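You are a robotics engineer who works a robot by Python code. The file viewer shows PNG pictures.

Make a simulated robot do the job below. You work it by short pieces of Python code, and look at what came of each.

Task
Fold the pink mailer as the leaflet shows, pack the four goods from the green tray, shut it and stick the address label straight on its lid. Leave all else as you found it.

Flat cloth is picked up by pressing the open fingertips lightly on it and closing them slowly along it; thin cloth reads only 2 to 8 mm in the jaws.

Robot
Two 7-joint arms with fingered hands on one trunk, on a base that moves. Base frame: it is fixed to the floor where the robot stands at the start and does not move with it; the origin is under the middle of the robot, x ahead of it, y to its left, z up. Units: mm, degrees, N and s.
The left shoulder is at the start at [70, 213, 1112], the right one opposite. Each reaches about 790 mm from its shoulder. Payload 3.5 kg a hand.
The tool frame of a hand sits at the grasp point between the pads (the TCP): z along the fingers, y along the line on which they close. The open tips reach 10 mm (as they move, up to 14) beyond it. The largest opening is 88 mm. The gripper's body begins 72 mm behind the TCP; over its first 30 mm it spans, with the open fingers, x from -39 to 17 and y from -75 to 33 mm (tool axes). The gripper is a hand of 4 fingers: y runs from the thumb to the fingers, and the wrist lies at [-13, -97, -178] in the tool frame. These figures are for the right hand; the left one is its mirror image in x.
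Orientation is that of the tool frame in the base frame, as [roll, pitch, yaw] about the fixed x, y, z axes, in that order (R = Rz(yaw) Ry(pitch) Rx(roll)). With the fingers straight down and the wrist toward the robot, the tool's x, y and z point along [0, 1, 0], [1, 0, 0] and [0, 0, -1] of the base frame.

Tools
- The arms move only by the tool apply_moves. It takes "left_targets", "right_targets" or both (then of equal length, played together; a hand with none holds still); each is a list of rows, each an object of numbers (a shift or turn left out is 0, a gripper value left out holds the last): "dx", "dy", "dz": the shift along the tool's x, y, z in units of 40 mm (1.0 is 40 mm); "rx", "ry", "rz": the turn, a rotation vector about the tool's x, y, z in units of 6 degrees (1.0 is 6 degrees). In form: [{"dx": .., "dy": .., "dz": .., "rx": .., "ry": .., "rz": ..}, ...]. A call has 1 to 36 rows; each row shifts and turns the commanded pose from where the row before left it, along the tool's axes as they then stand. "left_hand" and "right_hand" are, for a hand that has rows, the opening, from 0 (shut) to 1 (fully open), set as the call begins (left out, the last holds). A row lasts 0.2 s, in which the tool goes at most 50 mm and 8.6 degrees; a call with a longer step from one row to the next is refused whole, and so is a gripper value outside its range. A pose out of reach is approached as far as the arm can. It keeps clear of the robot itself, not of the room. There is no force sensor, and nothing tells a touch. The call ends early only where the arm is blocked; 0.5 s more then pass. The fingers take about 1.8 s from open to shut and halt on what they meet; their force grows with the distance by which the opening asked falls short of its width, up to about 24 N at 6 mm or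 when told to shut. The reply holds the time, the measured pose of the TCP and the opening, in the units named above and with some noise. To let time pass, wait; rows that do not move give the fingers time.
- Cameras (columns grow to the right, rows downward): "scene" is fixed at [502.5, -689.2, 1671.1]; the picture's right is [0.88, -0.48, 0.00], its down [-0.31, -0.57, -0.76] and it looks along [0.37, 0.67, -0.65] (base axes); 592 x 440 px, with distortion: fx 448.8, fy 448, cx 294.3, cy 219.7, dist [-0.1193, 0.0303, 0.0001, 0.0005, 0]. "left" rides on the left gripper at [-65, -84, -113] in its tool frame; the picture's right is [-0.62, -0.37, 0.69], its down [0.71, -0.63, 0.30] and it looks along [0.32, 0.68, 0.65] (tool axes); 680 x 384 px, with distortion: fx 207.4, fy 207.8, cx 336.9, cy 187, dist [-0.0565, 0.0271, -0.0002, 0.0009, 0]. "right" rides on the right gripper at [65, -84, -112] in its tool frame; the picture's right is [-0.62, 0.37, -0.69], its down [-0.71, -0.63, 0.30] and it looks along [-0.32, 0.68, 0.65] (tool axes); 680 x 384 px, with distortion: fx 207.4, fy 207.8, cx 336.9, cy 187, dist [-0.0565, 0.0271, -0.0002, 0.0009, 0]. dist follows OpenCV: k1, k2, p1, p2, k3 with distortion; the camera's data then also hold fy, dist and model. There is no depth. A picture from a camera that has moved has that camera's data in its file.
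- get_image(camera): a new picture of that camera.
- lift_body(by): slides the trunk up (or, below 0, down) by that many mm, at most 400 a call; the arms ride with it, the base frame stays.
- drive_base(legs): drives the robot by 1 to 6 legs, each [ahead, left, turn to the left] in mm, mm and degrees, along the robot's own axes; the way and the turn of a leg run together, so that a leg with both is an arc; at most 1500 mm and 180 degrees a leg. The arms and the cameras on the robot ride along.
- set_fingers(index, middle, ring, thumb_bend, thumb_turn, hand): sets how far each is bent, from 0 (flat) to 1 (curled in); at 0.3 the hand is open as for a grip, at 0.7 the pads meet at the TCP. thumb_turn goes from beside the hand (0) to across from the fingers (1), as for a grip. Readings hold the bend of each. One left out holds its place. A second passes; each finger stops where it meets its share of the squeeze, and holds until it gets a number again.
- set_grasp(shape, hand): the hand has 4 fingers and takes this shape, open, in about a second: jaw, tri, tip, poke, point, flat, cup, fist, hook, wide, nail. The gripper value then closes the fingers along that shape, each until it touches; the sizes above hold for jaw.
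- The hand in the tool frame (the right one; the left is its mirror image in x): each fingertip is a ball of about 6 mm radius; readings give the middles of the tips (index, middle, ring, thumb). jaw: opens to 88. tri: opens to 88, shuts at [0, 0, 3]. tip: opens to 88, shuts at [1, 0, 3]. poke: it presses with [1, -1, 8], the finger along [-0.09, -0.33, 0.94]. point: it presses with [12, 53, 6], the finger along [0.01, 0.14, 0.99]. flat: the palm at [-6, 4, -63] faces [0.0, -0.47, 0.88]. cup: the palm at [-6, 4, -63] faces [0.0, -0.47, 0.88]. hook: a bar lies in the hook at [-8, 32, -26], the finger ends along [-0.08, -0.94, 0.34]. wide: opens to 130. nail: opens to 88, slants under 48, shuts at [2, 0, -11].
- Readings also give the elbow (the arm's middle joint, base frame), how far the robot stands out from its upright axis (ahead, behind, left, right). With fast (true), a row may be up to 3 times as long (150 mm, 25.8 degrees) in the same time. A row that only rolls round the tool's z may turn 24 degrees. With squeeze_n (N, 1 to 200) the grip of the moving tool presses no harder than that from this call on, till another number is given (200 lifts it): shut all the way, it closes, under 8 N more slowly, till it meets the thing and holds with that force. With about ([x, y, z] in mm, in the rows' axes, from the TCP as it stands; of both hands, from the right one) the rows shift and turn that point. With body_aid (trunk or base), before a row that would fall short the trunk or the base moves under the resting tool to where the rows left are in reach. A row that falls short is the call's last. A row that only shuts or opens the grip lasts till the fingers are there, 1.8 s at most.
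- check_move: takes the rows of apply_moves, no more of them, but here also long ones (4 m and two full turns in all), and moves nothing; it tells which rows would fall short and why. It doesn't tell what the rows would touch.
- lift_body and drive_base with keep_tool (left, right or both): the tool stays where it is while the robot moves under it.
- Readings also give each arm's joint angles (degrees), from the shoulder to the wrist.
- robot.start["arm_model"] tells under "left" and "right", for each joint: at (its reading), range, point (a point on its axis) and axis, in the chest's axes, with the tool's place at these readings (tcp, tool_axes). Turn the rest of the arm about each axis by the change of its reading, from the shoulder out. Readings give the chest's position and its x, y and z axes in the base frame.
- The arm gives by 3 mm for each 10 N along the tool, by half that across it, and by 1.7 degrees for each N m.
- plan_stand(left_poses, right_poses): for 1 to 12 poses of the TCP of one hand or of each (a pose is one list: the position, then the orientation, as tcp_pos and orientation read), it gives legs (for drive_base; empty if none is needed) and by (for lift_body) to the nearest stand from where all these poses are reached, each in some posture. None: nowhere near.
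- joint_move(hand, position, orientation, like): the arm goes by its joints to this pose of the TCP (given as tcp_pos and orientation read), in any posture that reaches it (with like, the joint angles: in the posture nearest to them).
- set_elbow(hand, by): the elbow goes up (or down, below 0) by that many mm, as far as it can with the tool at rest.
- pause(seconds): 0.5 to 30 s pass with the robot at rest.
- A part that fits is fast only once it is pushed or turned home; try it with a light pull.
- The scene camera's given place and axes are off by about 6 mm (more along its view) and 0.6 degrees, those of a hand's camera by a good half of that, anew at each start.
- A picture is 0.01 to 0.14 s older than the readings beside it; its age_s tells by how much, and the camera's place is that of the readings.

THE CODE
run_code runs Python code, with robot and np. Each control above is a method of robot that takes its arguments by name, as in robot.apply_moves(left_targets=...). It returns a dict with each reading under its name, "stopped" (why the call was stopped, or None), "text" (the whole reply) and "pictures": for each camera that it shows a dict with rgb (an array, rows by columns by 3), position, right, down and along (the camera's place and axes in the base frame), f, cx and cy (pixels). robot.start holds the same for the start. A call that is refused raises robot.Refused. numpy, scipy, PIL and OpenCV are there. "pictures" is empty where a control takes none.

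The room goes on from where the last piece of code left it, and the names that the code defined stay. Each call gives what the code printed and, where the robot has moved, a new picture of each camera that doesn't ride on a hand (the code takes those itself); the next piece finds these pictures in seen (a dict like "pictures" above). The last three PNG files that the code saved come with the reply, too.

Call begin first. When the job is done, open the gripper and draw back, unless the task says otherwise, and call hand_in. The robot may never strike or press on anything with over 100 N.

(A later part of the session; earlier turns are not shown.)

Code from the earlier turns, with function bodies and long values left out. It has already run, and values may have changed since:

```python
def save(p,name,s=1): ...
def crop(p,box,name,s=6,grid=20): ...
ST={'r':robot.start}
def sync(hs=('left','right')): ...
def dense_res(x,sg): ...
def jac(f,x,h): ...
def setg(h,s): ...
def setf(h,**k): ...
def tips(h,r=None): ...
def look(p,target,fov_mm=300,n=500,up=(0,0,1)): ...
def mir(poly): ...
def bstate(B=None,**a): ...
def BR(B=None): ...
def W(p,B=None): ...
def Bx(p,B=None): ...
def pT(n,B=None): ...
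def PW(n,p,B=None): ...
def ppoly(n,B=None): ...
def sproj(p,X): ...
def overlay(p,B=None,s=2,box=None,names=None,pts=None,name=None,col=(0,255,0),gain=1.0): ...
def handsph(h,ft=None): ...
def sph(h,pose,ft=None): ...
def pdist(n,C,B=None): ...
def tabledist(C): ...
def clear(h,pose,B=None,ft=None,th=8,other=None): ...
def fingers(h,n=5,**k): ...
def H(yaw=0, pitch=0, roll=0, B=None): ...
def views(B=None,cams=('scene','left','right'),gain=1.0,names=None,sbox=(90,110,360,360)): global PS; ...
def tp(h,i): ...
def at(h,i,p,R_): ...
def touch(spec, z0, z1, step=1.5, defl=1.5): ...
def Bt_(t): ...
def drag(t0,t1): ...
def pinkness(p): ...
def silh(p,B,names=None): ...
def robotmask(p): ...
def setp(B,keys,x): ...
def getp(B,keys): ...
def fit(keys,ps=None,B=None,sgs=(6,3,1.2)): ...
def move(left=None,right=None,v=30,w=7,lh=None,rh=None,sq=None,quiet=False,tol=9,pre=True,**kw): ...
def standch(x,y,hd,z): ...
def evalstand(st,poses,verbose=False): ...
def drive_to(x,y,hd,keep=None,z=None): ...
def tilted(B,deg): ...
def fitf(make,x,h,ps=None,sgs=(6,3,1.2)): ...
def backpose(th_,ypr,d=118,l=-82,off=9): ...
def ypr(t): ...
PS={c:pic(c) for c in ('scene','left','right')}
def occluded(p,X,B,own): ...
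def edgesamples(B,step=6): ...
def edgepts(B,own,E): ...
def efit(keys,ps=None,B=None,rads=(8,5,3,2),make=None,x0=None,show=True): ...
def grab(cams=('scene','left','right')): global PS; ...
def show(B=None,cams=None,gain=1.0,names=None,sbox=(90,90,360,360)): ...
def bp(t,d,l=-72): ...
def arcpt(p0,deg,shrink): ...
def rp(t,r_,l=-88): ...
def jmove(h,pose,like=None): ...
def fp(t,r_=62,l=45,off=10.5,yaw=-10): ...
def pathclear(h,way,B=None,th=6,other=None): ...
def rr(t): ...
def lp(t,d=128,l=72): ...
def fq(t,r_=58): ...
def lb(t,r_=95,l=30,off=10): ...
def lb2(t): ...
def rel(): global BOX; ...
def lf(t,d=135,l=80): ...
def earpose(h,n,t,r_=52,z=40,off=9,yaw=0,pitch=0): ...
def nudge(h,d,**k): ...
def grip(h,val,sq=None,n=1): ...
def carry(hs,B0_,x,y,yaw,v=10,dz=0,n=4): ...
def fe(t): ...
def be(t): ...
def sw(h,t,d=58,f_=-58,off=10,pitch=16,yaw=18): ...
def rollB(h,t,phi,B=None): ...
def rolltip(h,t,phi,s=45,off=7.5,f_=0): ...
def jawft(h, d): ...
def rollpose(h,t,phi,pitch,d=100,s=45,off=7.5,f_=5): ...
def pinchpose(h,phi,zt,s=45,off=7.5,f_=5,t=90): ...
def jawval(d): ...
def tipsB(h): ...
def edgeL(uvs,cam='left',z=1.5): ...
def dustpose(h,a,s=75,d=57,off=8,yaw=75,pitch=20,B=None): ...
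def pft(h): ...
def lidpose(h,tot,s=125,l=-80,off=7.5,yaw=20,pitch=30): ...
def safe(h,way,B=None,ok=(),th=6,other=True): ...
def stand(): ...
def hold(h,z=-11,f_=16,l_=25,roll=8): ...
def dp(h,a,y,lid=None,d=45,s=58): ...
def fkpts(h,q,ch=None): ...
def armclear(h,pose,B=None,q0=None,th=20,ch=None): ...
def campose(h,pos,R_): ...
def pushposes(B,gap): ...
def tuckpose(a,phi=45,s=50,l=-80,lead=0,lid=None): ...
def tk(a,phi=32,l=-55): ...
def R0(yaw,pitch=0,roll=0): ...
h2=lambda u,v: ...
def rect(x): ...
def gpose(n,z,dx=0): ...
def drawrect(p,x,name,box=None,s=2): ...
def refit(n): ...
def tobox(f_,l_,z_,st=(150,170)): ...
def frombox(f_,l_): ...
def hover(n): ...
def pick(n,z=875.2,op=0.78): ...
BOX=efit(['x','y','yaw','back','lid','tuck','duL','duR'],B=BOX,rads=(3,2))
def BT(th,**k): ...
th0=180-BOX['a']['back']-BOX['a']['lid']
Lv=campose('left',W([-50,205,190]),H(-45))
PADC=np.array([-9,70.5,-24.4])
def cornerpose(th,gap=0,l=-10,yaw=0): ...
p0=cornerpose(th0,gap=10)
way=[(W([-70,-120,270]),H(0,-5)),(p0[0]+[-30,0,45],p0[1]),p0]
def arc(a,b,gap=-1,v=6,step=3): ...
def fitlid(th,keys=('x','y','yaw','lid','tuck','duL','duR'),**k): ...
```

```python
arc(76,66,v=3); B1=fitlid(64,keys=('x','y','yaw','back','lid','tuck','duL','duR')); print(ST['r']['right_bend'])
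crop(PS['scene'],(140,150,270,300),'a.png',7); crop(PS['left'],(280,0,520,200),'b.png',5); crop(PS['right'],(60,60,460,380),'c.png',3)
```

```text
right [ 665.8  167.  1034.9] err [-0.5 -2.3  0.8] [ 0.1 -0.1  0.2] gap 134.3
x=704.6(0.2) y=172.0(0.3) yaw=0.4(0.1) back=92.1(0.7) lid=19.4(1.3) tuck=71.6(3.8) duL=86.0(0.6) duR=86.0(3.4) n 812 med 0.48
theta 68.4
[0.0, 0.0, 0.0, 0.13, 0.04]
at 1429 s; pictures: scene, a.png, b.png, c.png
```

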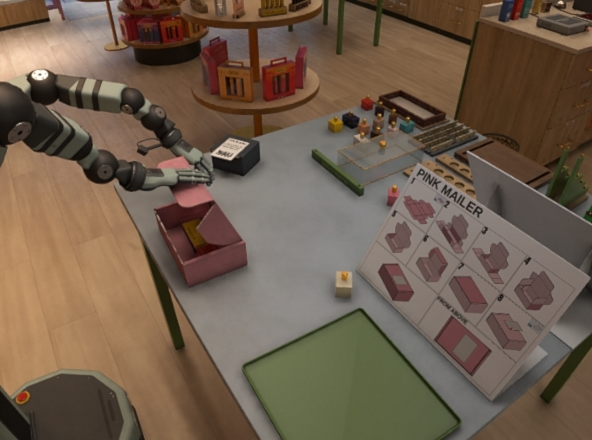

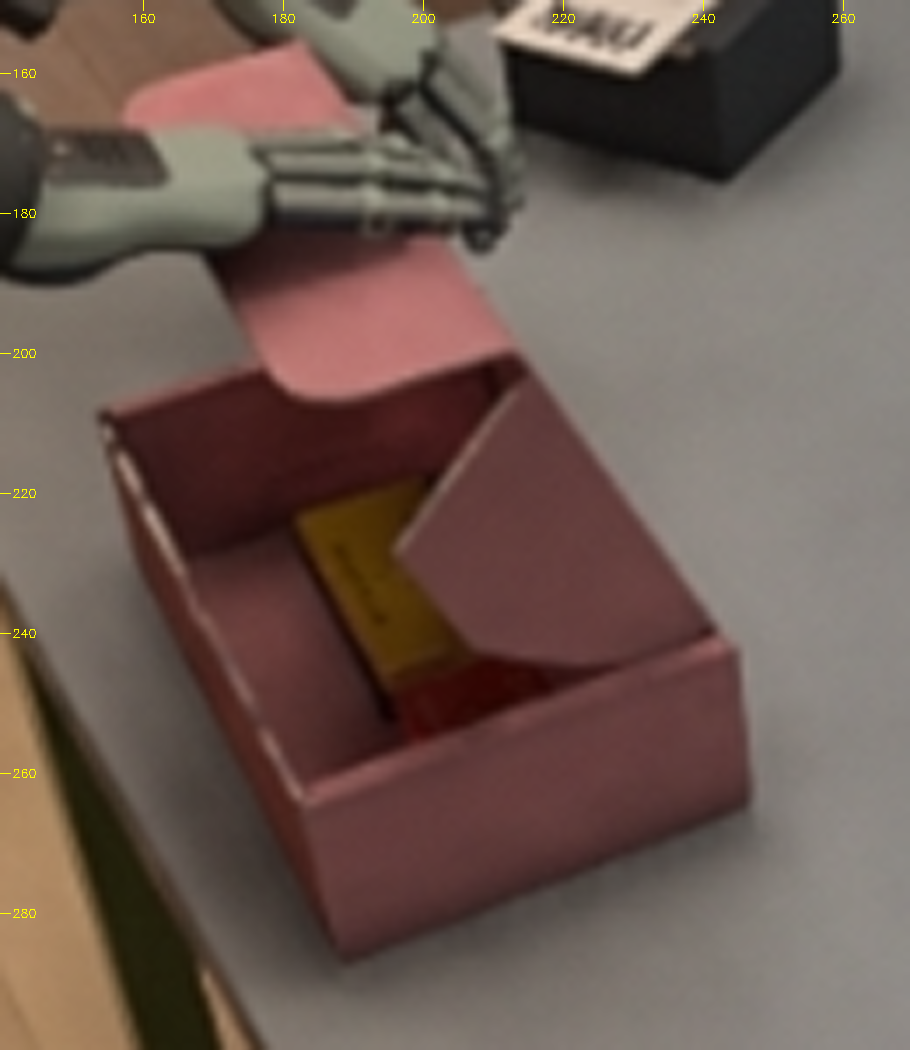

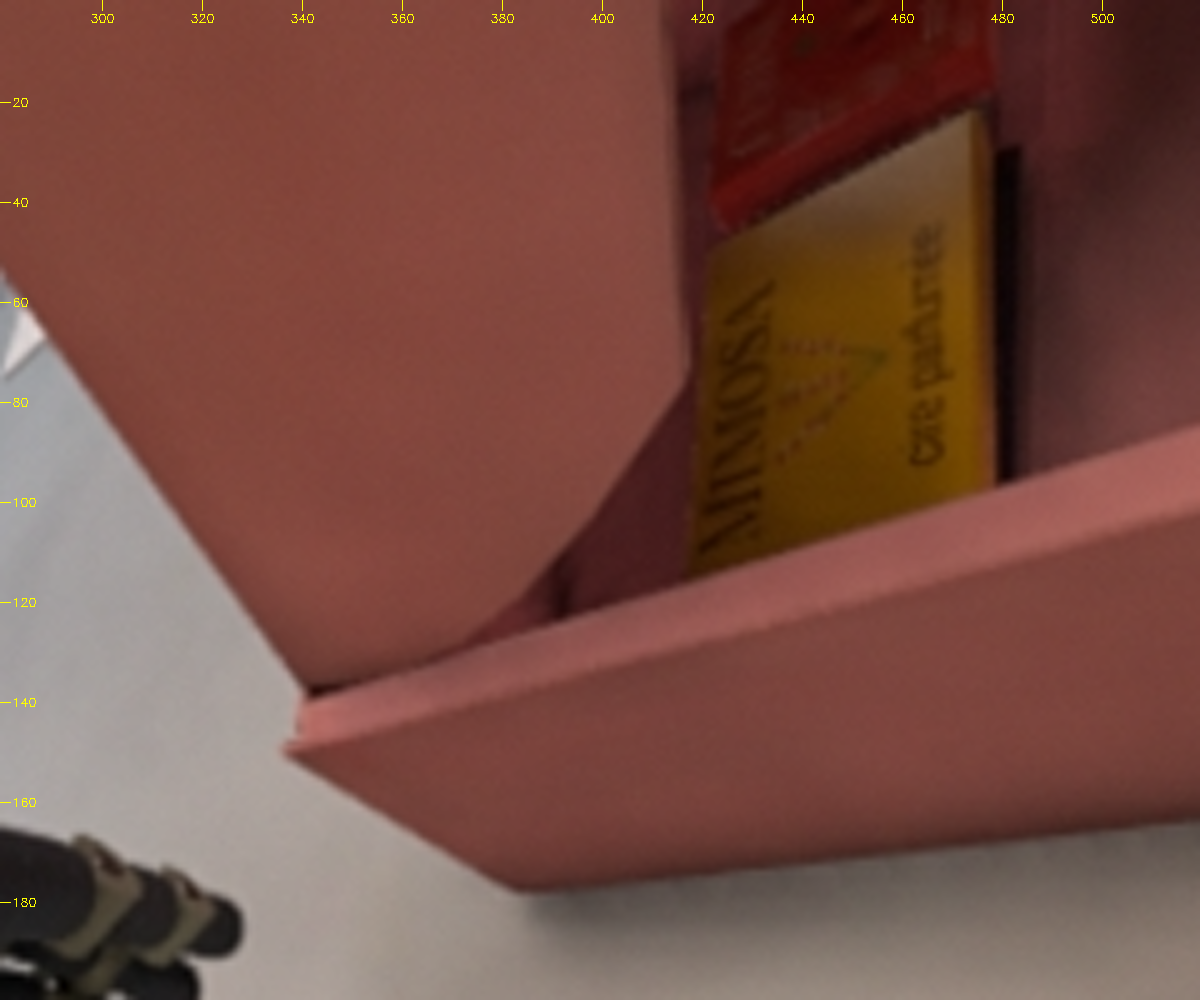

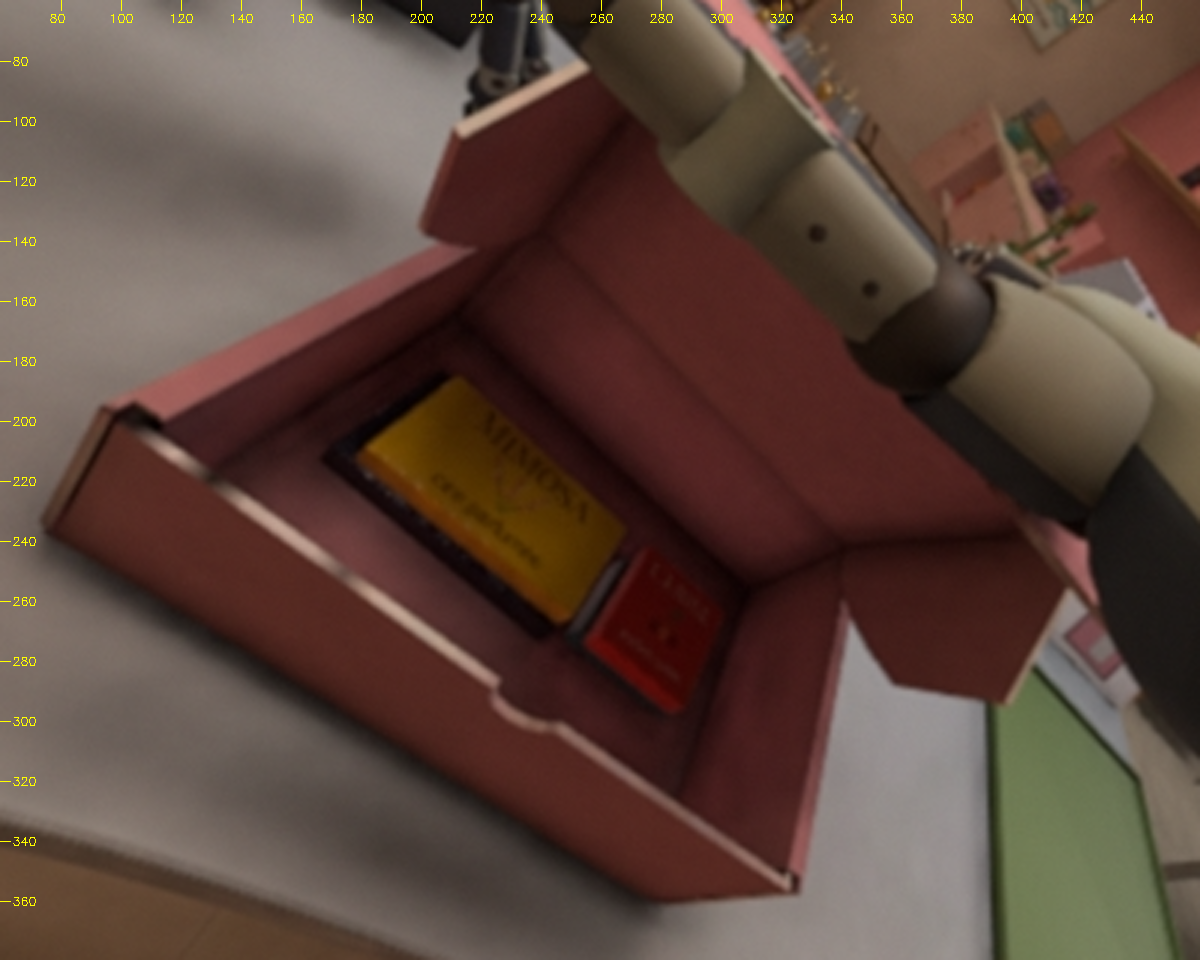

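```python
arc(66,58,v=2.5); B1=fitlid(60,keys=('x','y','yaw','back','lid','tuck','duL','duR')); print(ST['r']['right_bend'])
crop(PS['scene'],(140,150,270,300),'a.png',7); crop(PS['left'],(280,0,520,200),'b.png',5); crop(PS['right'],(60,60,460,380),'c.png',3)
```

```text
right [ 651.   168.2 1021.5] err [-0.2 -1.   1.5] [ 0.1 -0.1  0.2] gap 134.3
x=703.5(0.2) y=172.4(0.3) yaw=0.3(0.1) back=92.0(0.5) lid=27.5(1.1) tuck=70.4(2.1) duL=89.7(0.7) duR=85.8(4.2) n 806 med 0.49
theta 60.5
[0.0, 0.0, 0.0, 0.13, 0.04]
at 1436 s; pictures: scene, a.png, b.png, c.png
```

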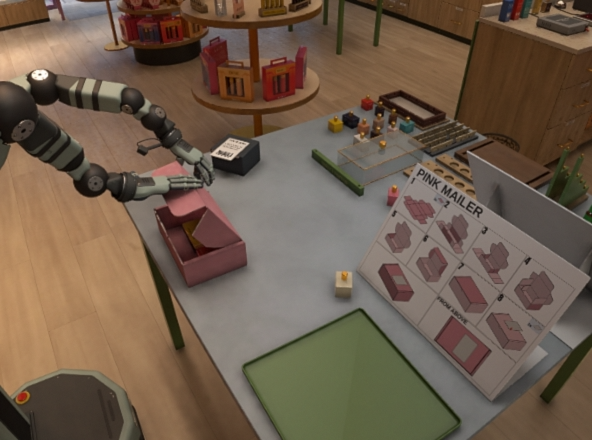

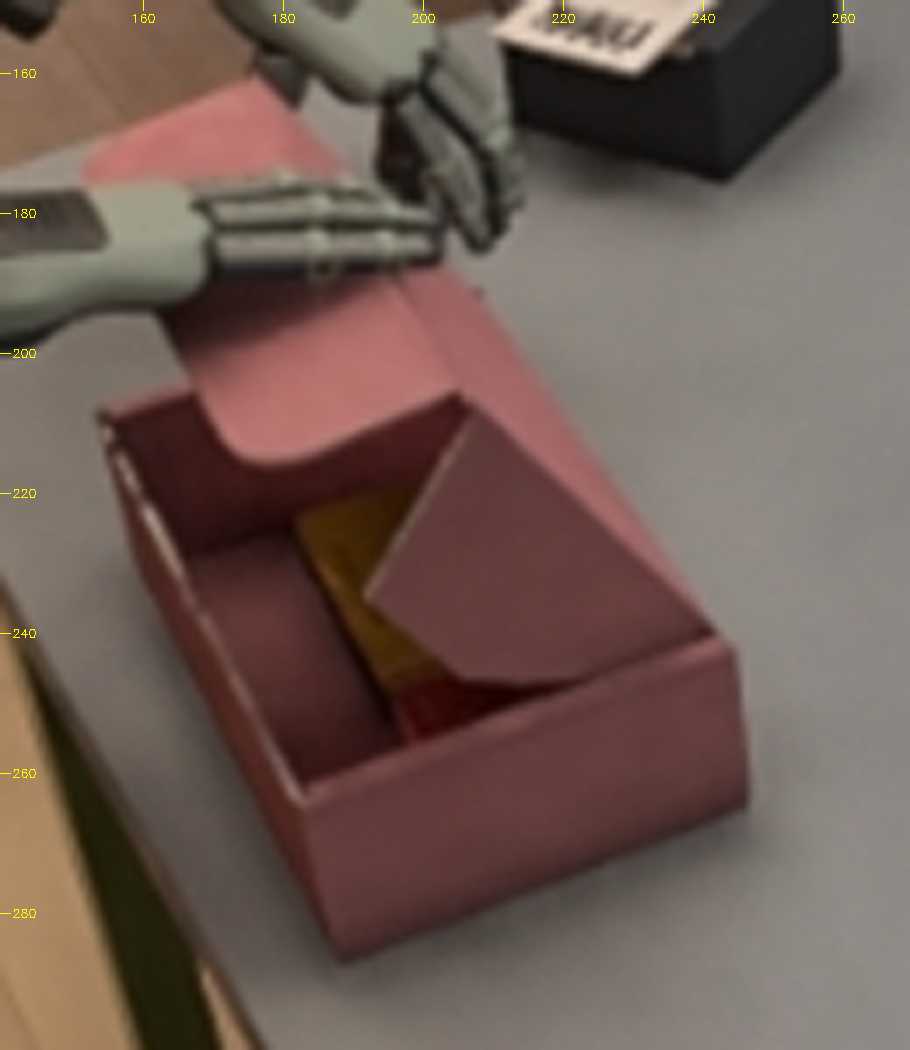

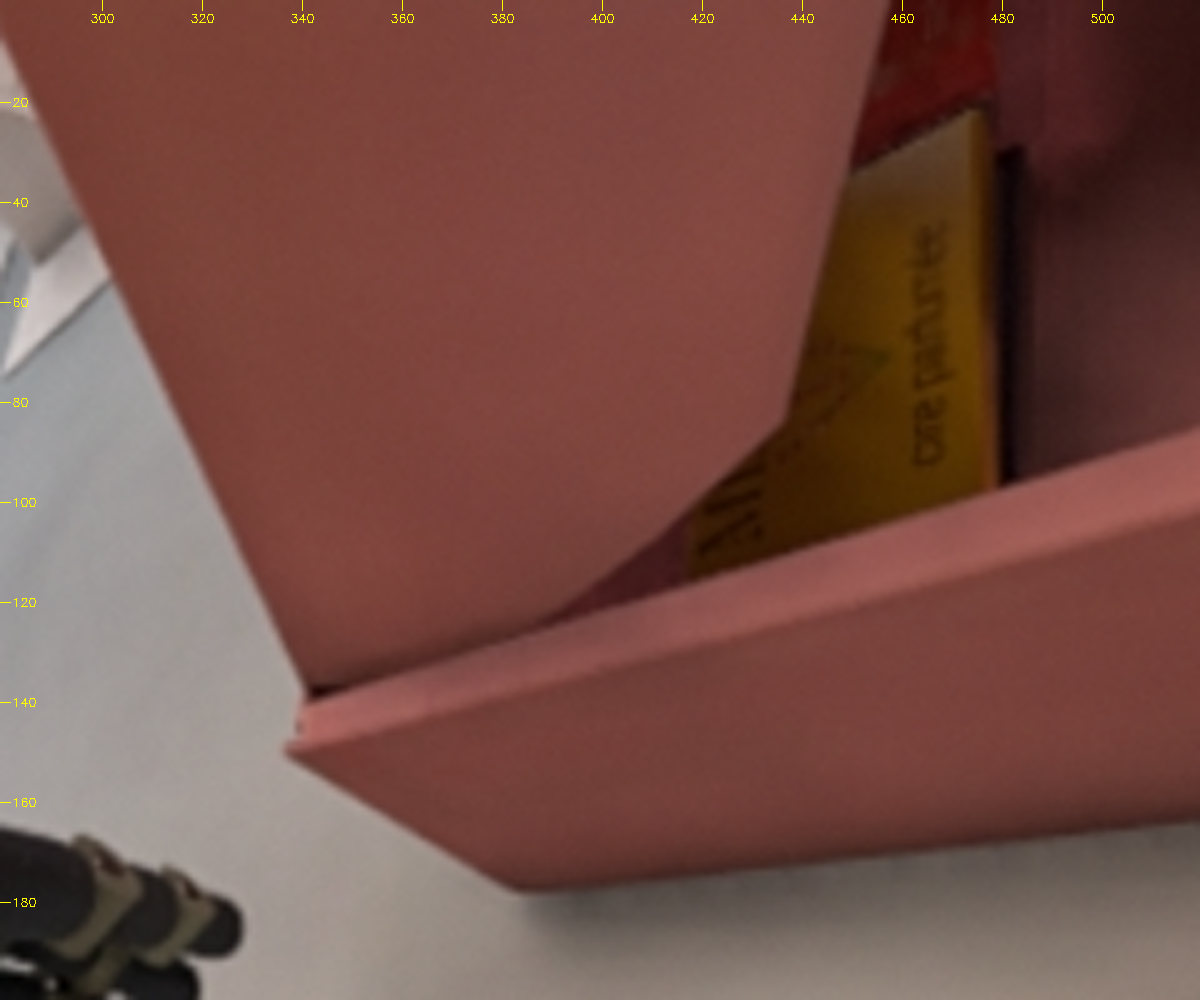

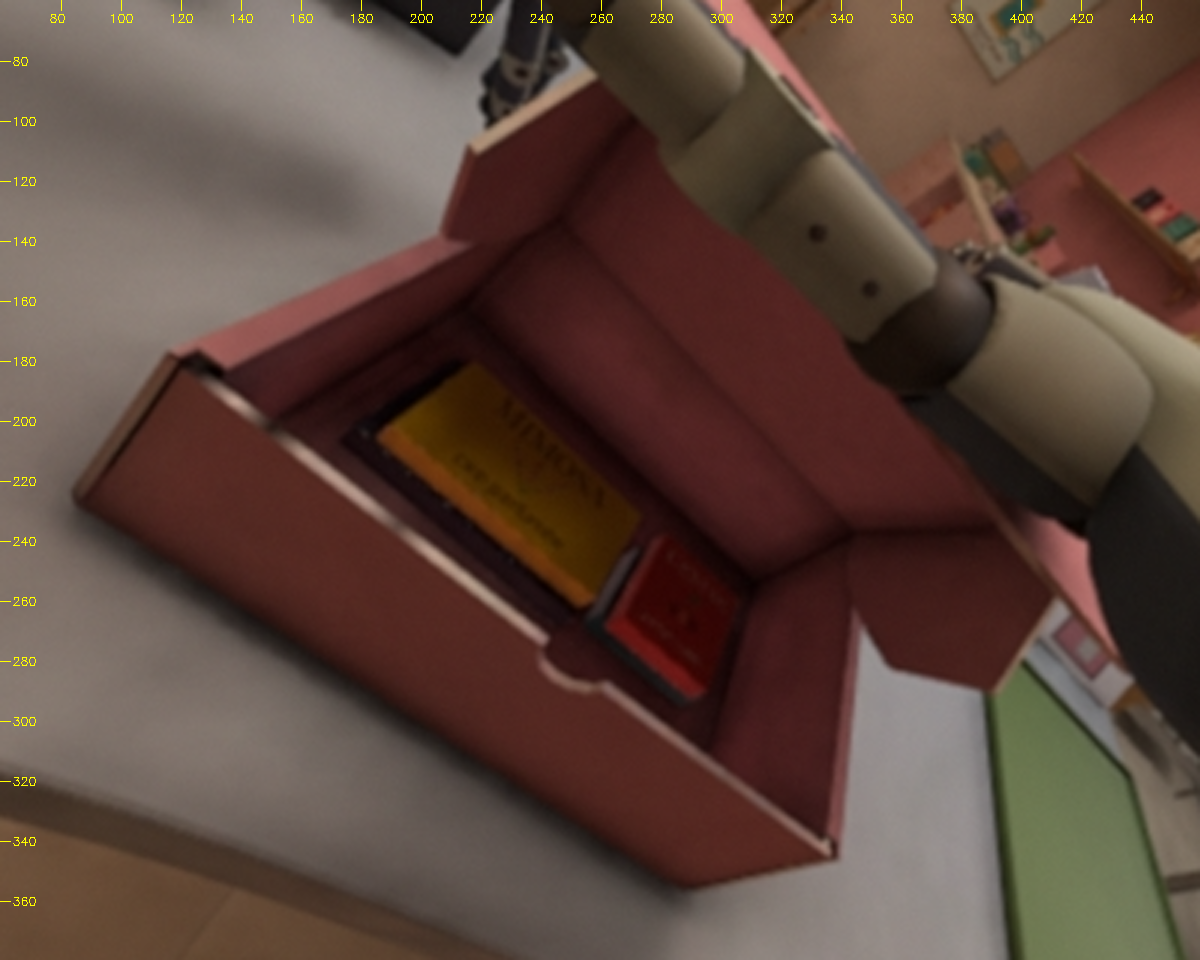

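```python
arc(58,49,v=2.5); B1=fitlid(50,keys=('x','y','yaw','back','lid','tuck','duL','duR')); print(ST['r']['right_bend'])
crop(PS['scene'],(140,150,270,300),'a.png',7); crop(PS['left'],(280,0,560,200),'b.png',4); crop(PS['right'],(60,60,460,380),'c.png',3)
```

```text
right [ 632.6  166.9 1003.3] err [-2.4 -2.1  0.2] [-0.2  0.2  0.1] gap 134.1
x=703.8(0.2) y=172.3(0.3) yaw=0.3(0.1) back=92.2(0.6) lid=37.1(1.0) tuck=69.6(2.0) duL=90.7(0.8) duR=86.3(5.4) n 786 med 0.42
theta 50.7
[0.0, 0.0, 0.0, 0.13, 0.04]
at 1443 s; pictures: scene, a.png, b.png, c.png
```

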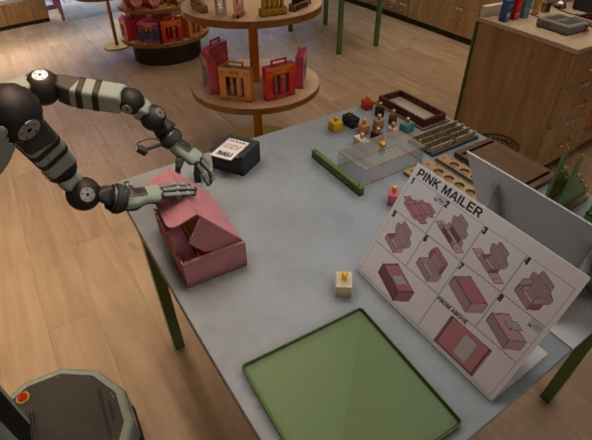

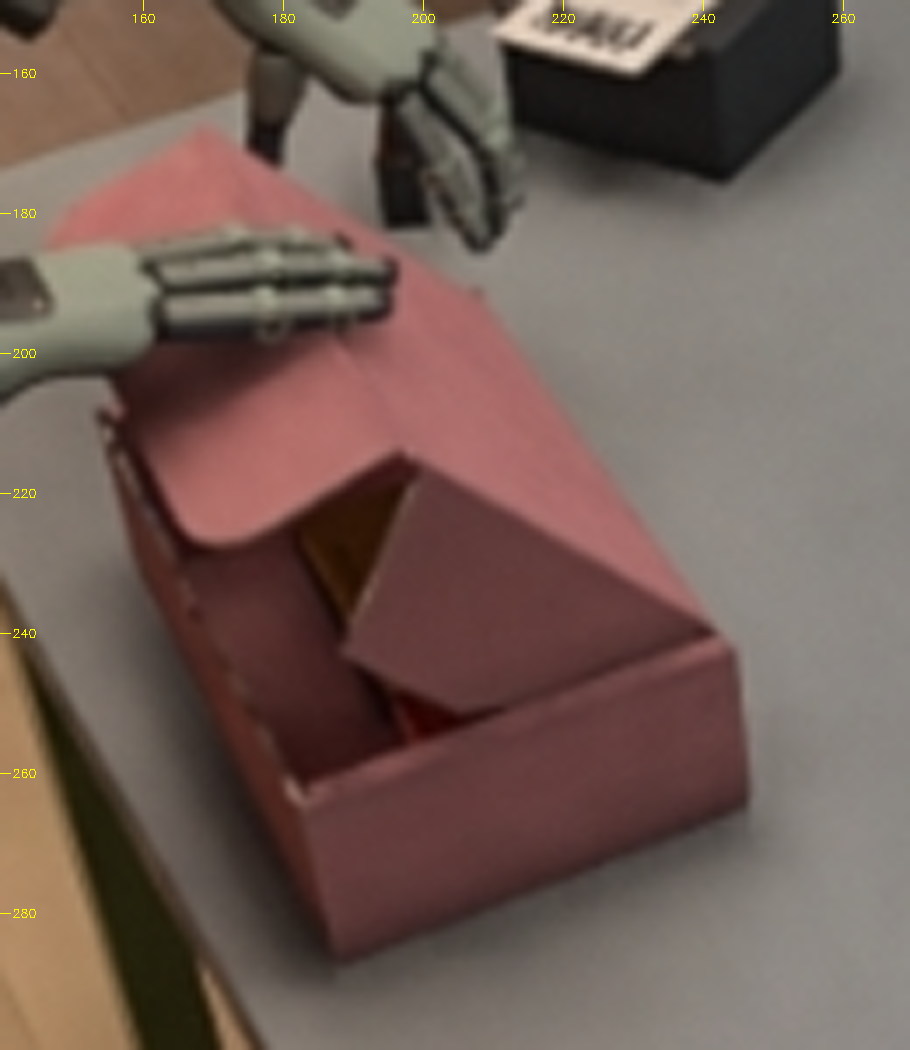

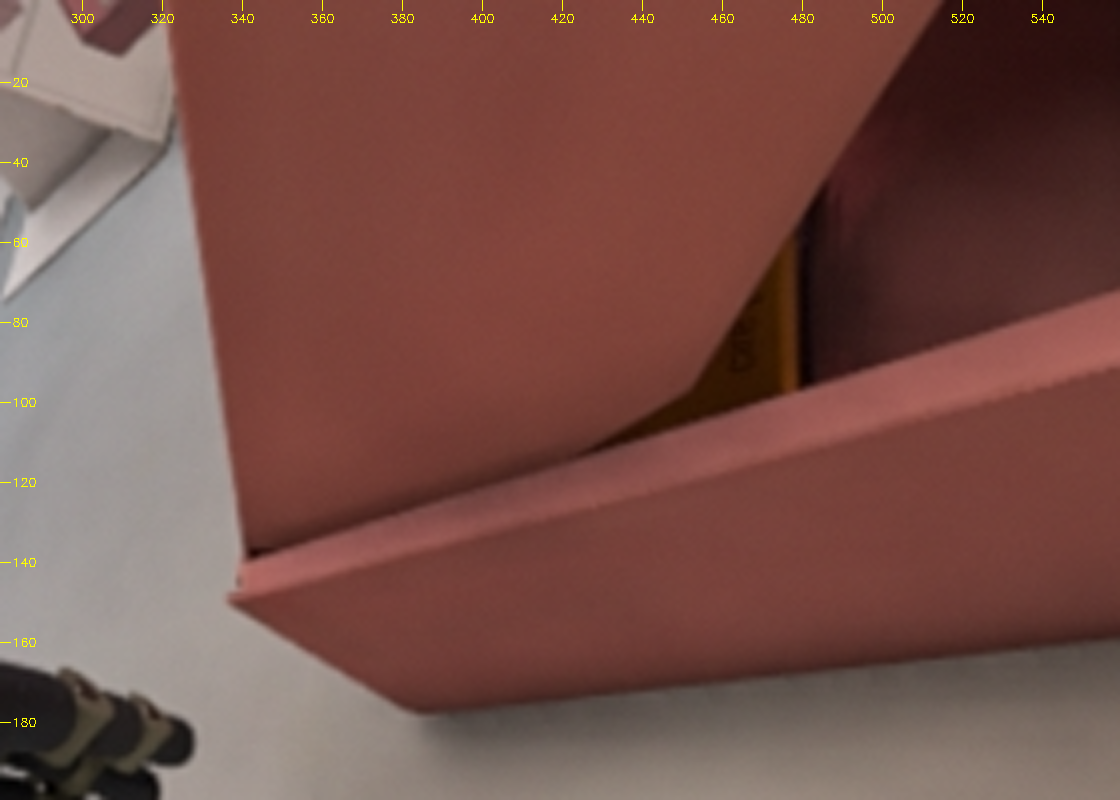

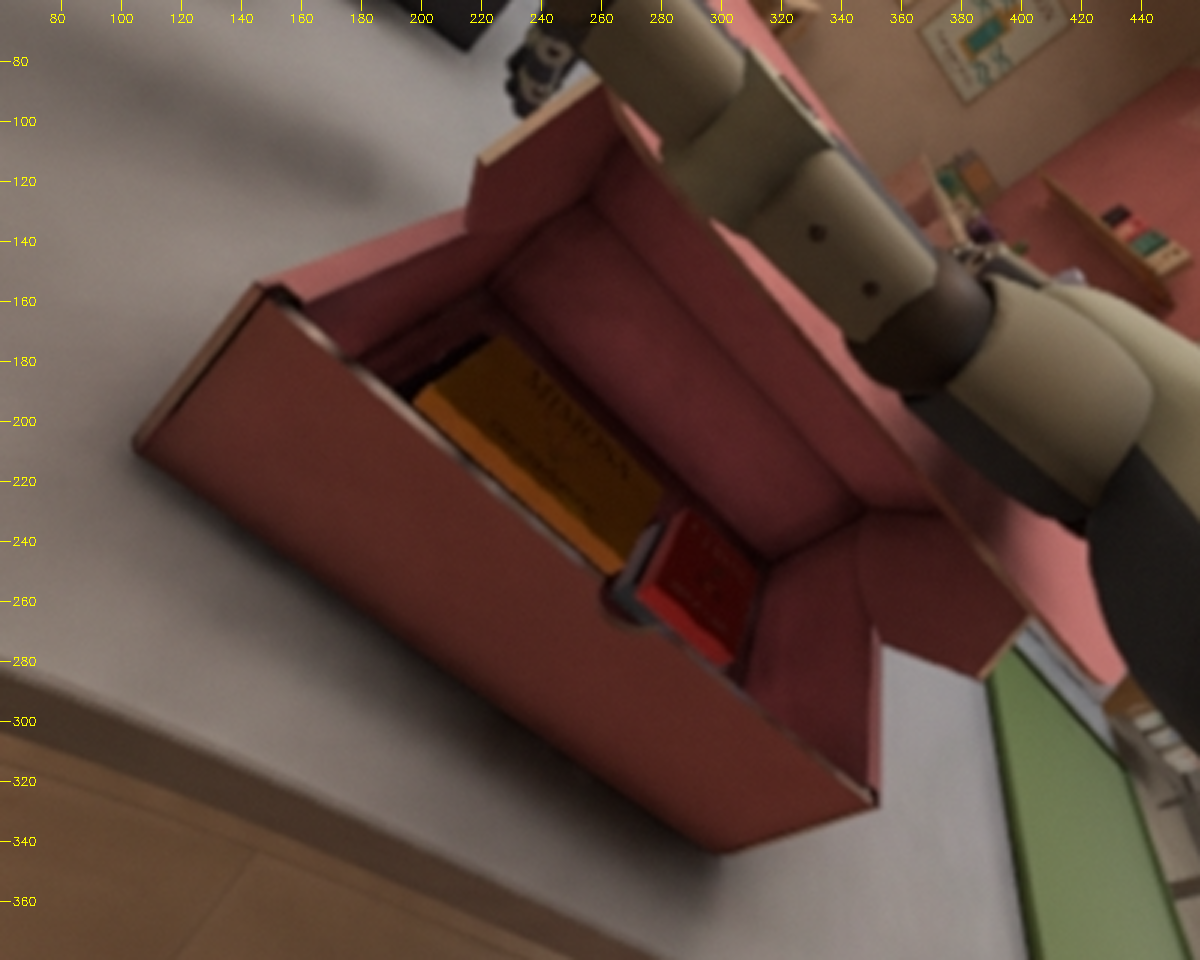

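```python
arc(49,34,v=4); B1=fitlid(35,keys=('x','y','yaw','back','lid','tuck'),duL=90,duR=90)
S35=dict(PS)
nudge('right',[0,0,22],v=4)
B2=fitlid(42,keys=('x','y','yaw','back','lid','tuck'),duL=90,duR=90)
crop(S35['scene'],(130,150,270,300),'b.png',6)
```

```text
right [609.6 167.5 972.4] err [-1.5 -1.3  0.5] [-0.   0.2  0.2] gap 134.1
x=703.5(0.3) y=172.7(0.3) yaw=0.2(0.2) back=91.9(0.4) lid=53.4(0.7) tuck=68.6(1.7) n 655 med 0.46
theta 34.7
right [610.2 167.6 993.5] err [-0.9 -1.2 -0.4] [0.4 0.4 0.3] gap 134.1
x=703.7(0.3) y=172.5(0.3) yaw=0.4(0.2) back=91.6(0.6) lid=45.9(1.0) tuck=68.0(1.6) n 715 med 0.47
theta 42.4
at 1454 s; pictures: scene, a.png, c.png, b.png
```

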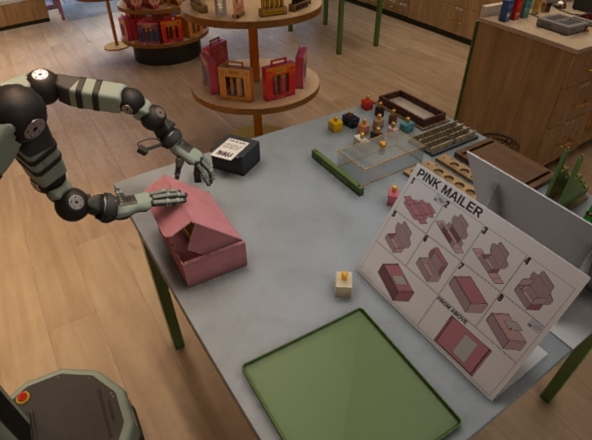

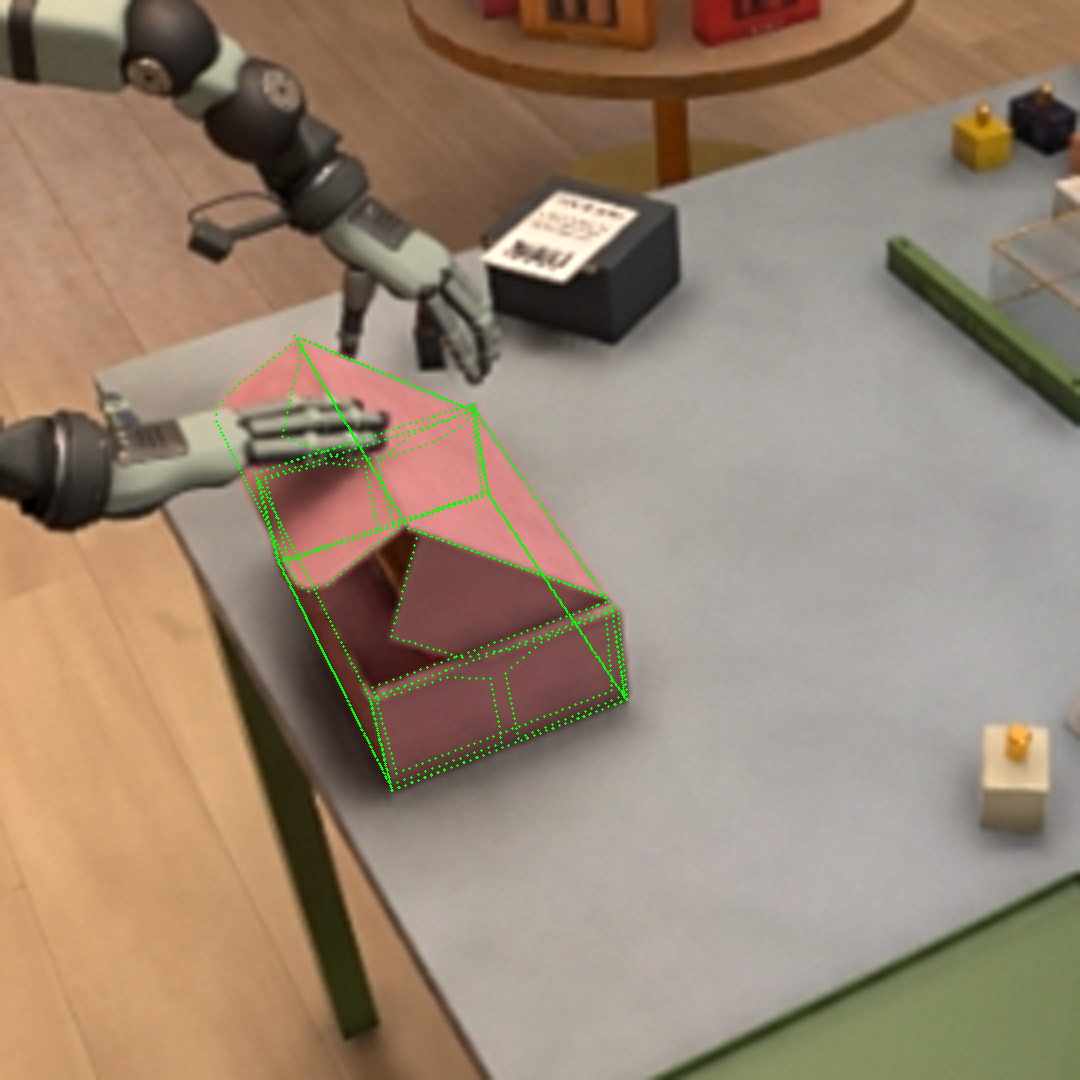

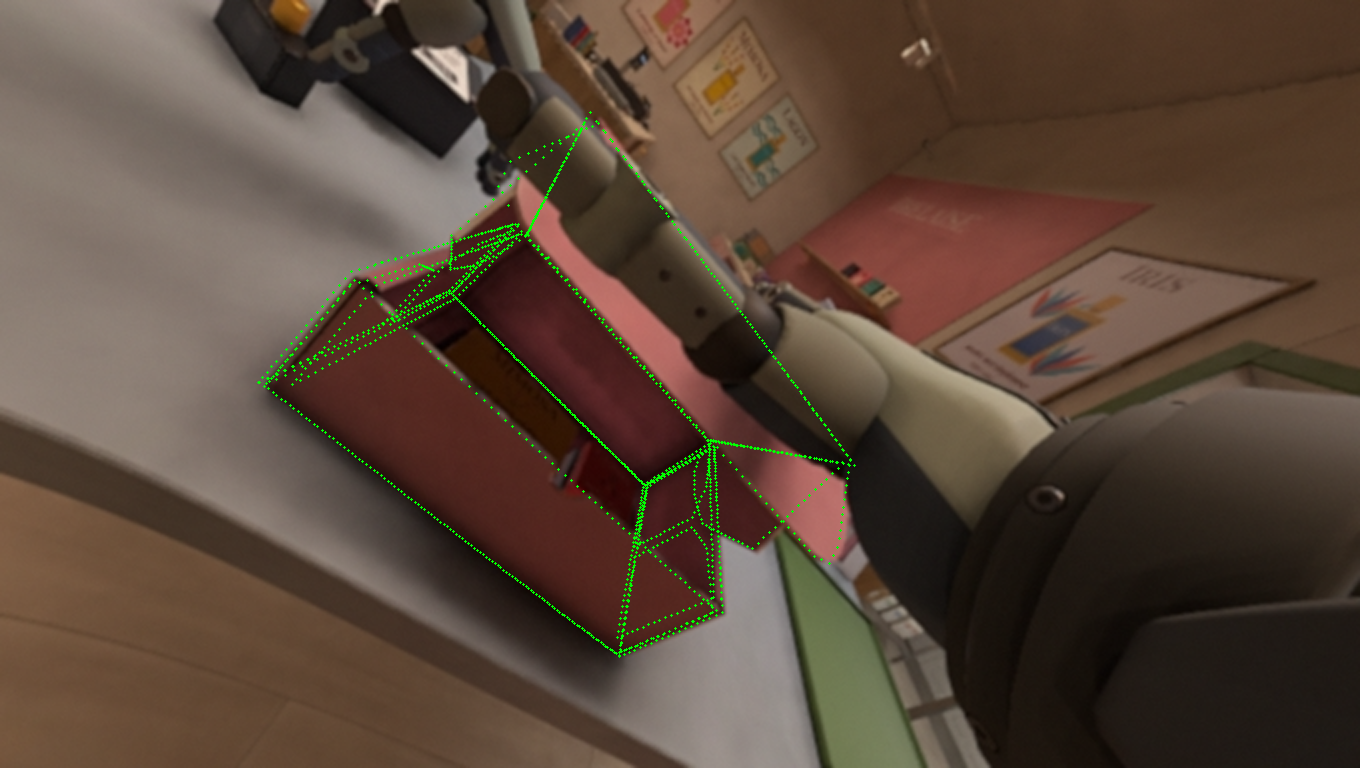

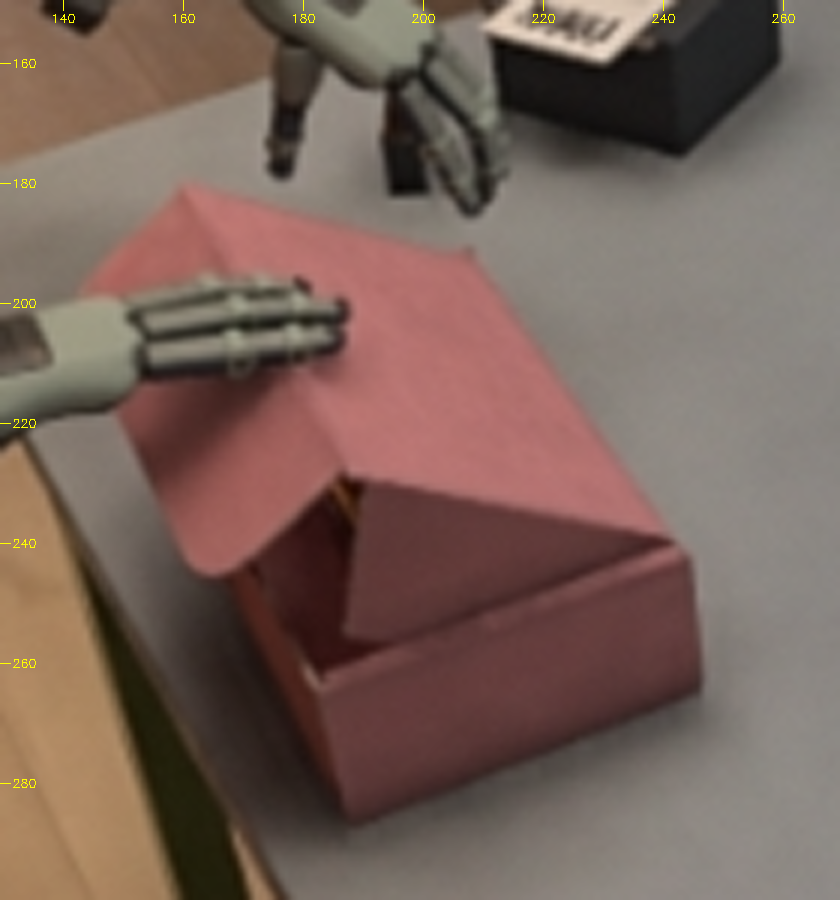

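```python
nudge('right',[0,0,40],v=6)
move(right=(W([-150,-60,170]),H(0,10)),v=20)
B2=fitlid(45,keys=('x','y','yaw','back','lid','tuck'),duL=90,duR=90,tuck=68)
```

```text
right [ 609.1  166.7 1033.5] err [-2.  -2.1 -0.4] [0.4 0.4 0.3] gap 134.1
right [ 554.4  107.6 1032.4] err [-0.5 -1.8  0.9] [0.3 0.3 0.2] gap 134.1
x=704.0(0.3) y=172.3(0.3) yaw=0.4(0.2) back=92.1(0.5) lid=38.4(0.9) tuck=70.3(2.5) n 751 med 0.45
theta 49.5
at 1463 s; pictures: scene, a.png, b.png, c.png
```

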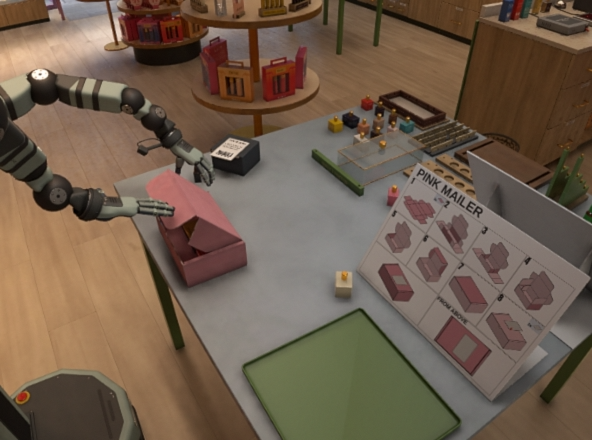

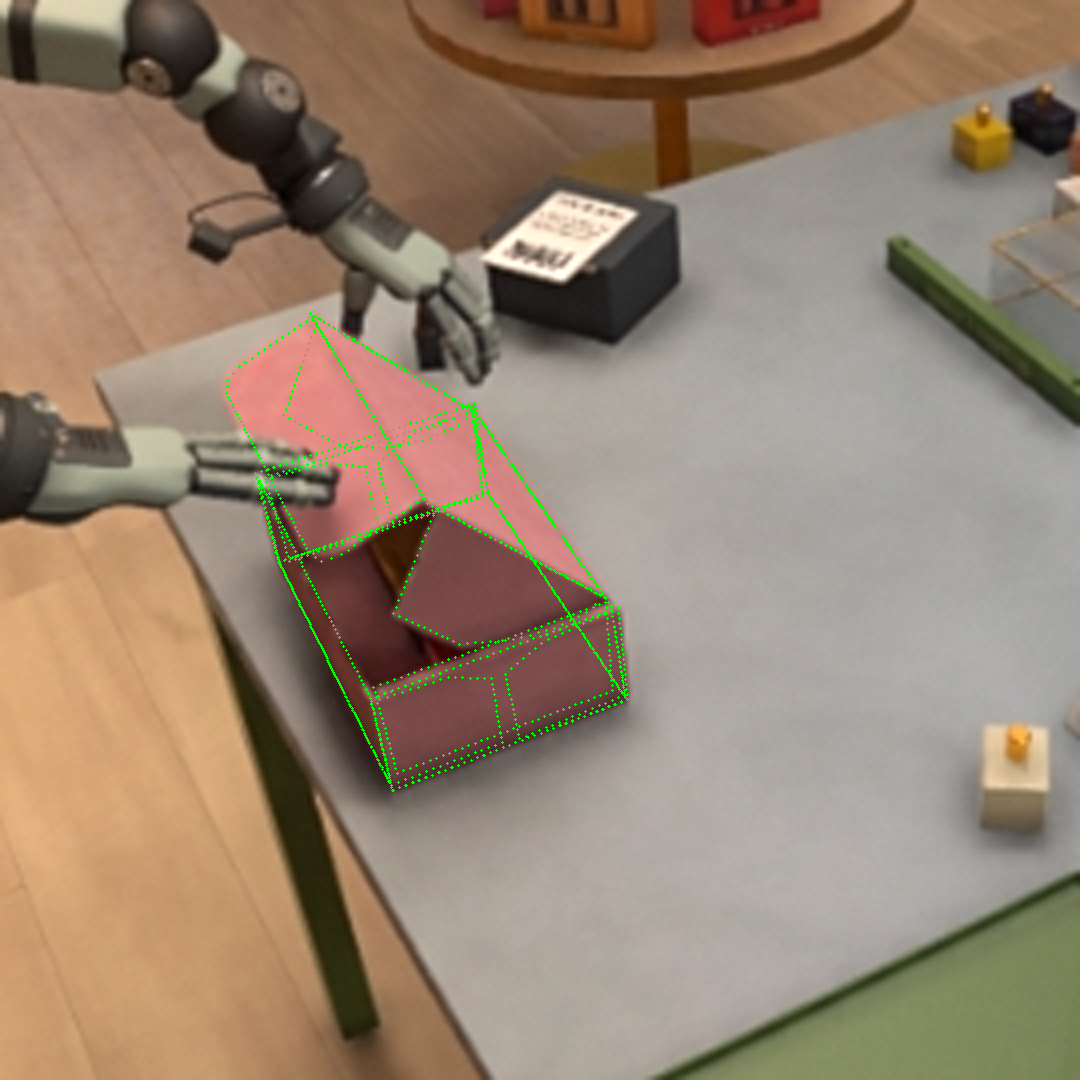

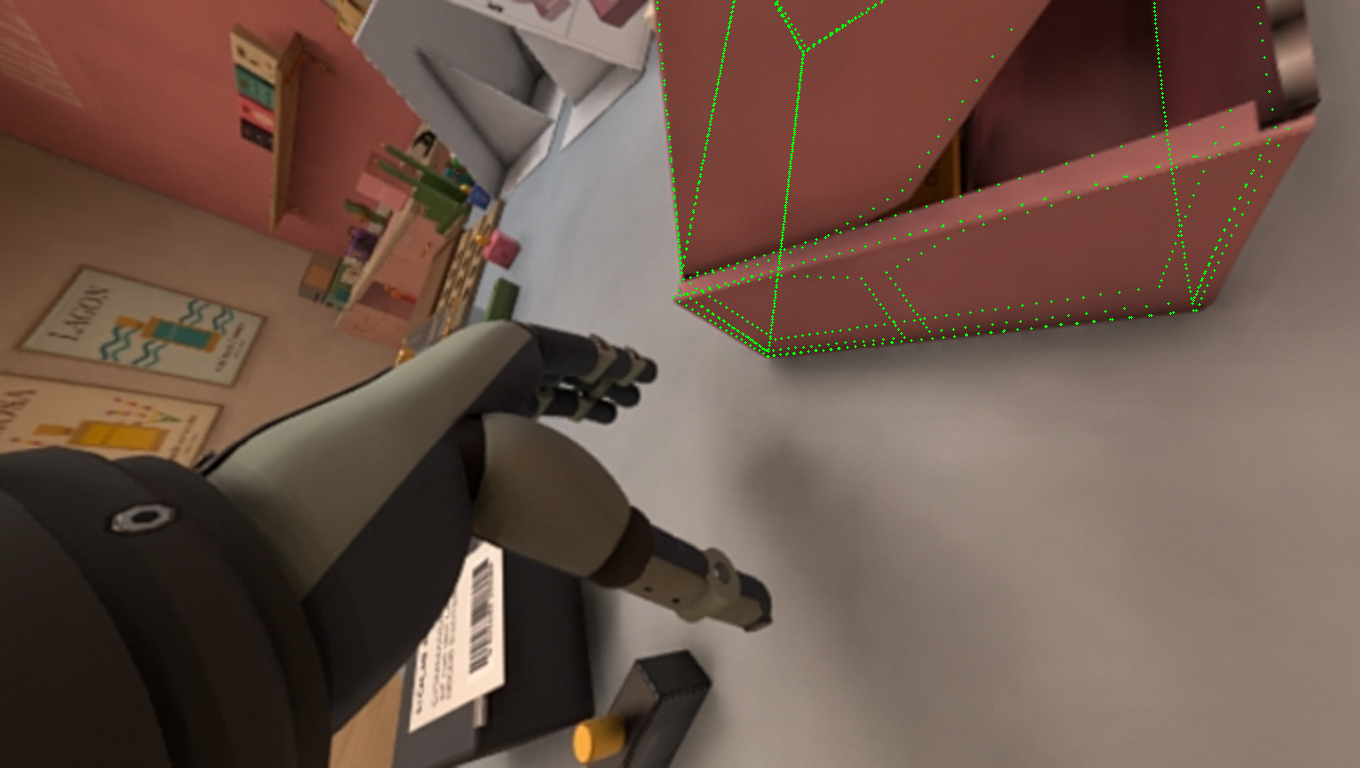

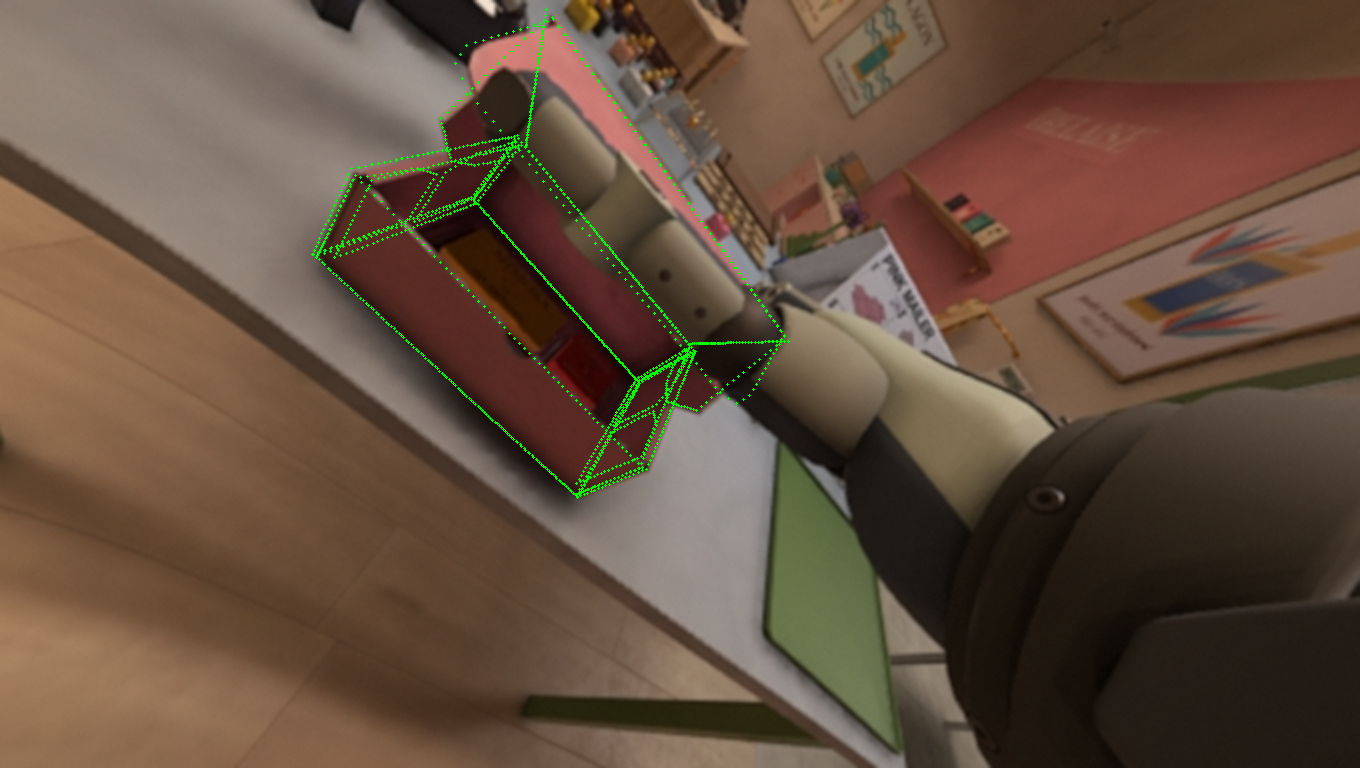

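```python
BOX=bstate(B2); print(BOX['O'],BOX['a'])
move(right=(W([-170,-110,220]),H(0,0)),v=20)
setg('right','wide'); grip('right',1.0,sq=200,n=8); print(ST['r']['right_bend'])
o,l=handsph('right',None)
for a,b in zip(o,l):
    if 'thumb' in b: print(b,a.round(0),end=' | ')
grab(); crop(PS['scene'],(80,130,220,270),'a.png',7); save(PS['right'],'b.png',2)
```

```text
[704.  172.3 861.5] {'base': 0.0, 'front': 90, 'back': np.float64(92.10216969901352), 'lid': np.float64(38.42960019370397), 'tuck': np.float64(70.26364497704928), 'feL': 90, 'beL': 90, 'duL': 90, 'soL': 90, 'stL': 90, 'siL': 90, 'feR': 90, 'beR': 90, 'duR': 90, 'soR': 90, 'stR': 90, 'siR': 90}
right [ 533.2   59.9 1081.9] err [-1.6 -1.2  0.4] [0.2 0.3 0.2] gap 134.1
right gap 129.3 [[5.3, 70.6, -11.0], [-8.6, 71.0, -11.2], [-23.1, 71.3, -13.2], [0.4, -71.3, -12.9]]
[0.13, 0.15, 0.12, 0.0, 1.0]
thumb1 [  0. -27. -78.  14.] | thumb1 [  0. -31. -73.  13.] | thumb1 [  0. -35. -68.  13.] | thumb1 [  0. -39. -63.  12.] | thumb1 [  0. -43. -58.  11.] | thumb1 [  0. -48. -53.  11.] | thumb1 [  0. -52. -48.  10.] | thumb [  0. -52. -48.   9.] | thumb [  0. -54. -43.   9.] | thumb [  0. -57. -38.   8.] | thumb [  0. -60. -33.   8.] | thumb [  0. -63. -28.   7.] | thumb [  0. -66. -23.   7.] | thumb [  0. -68. -18.   6.] | thumb [  0. -71. -13.   6.] |
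at 1472 s; pictures: scene, a.png, b.png
```

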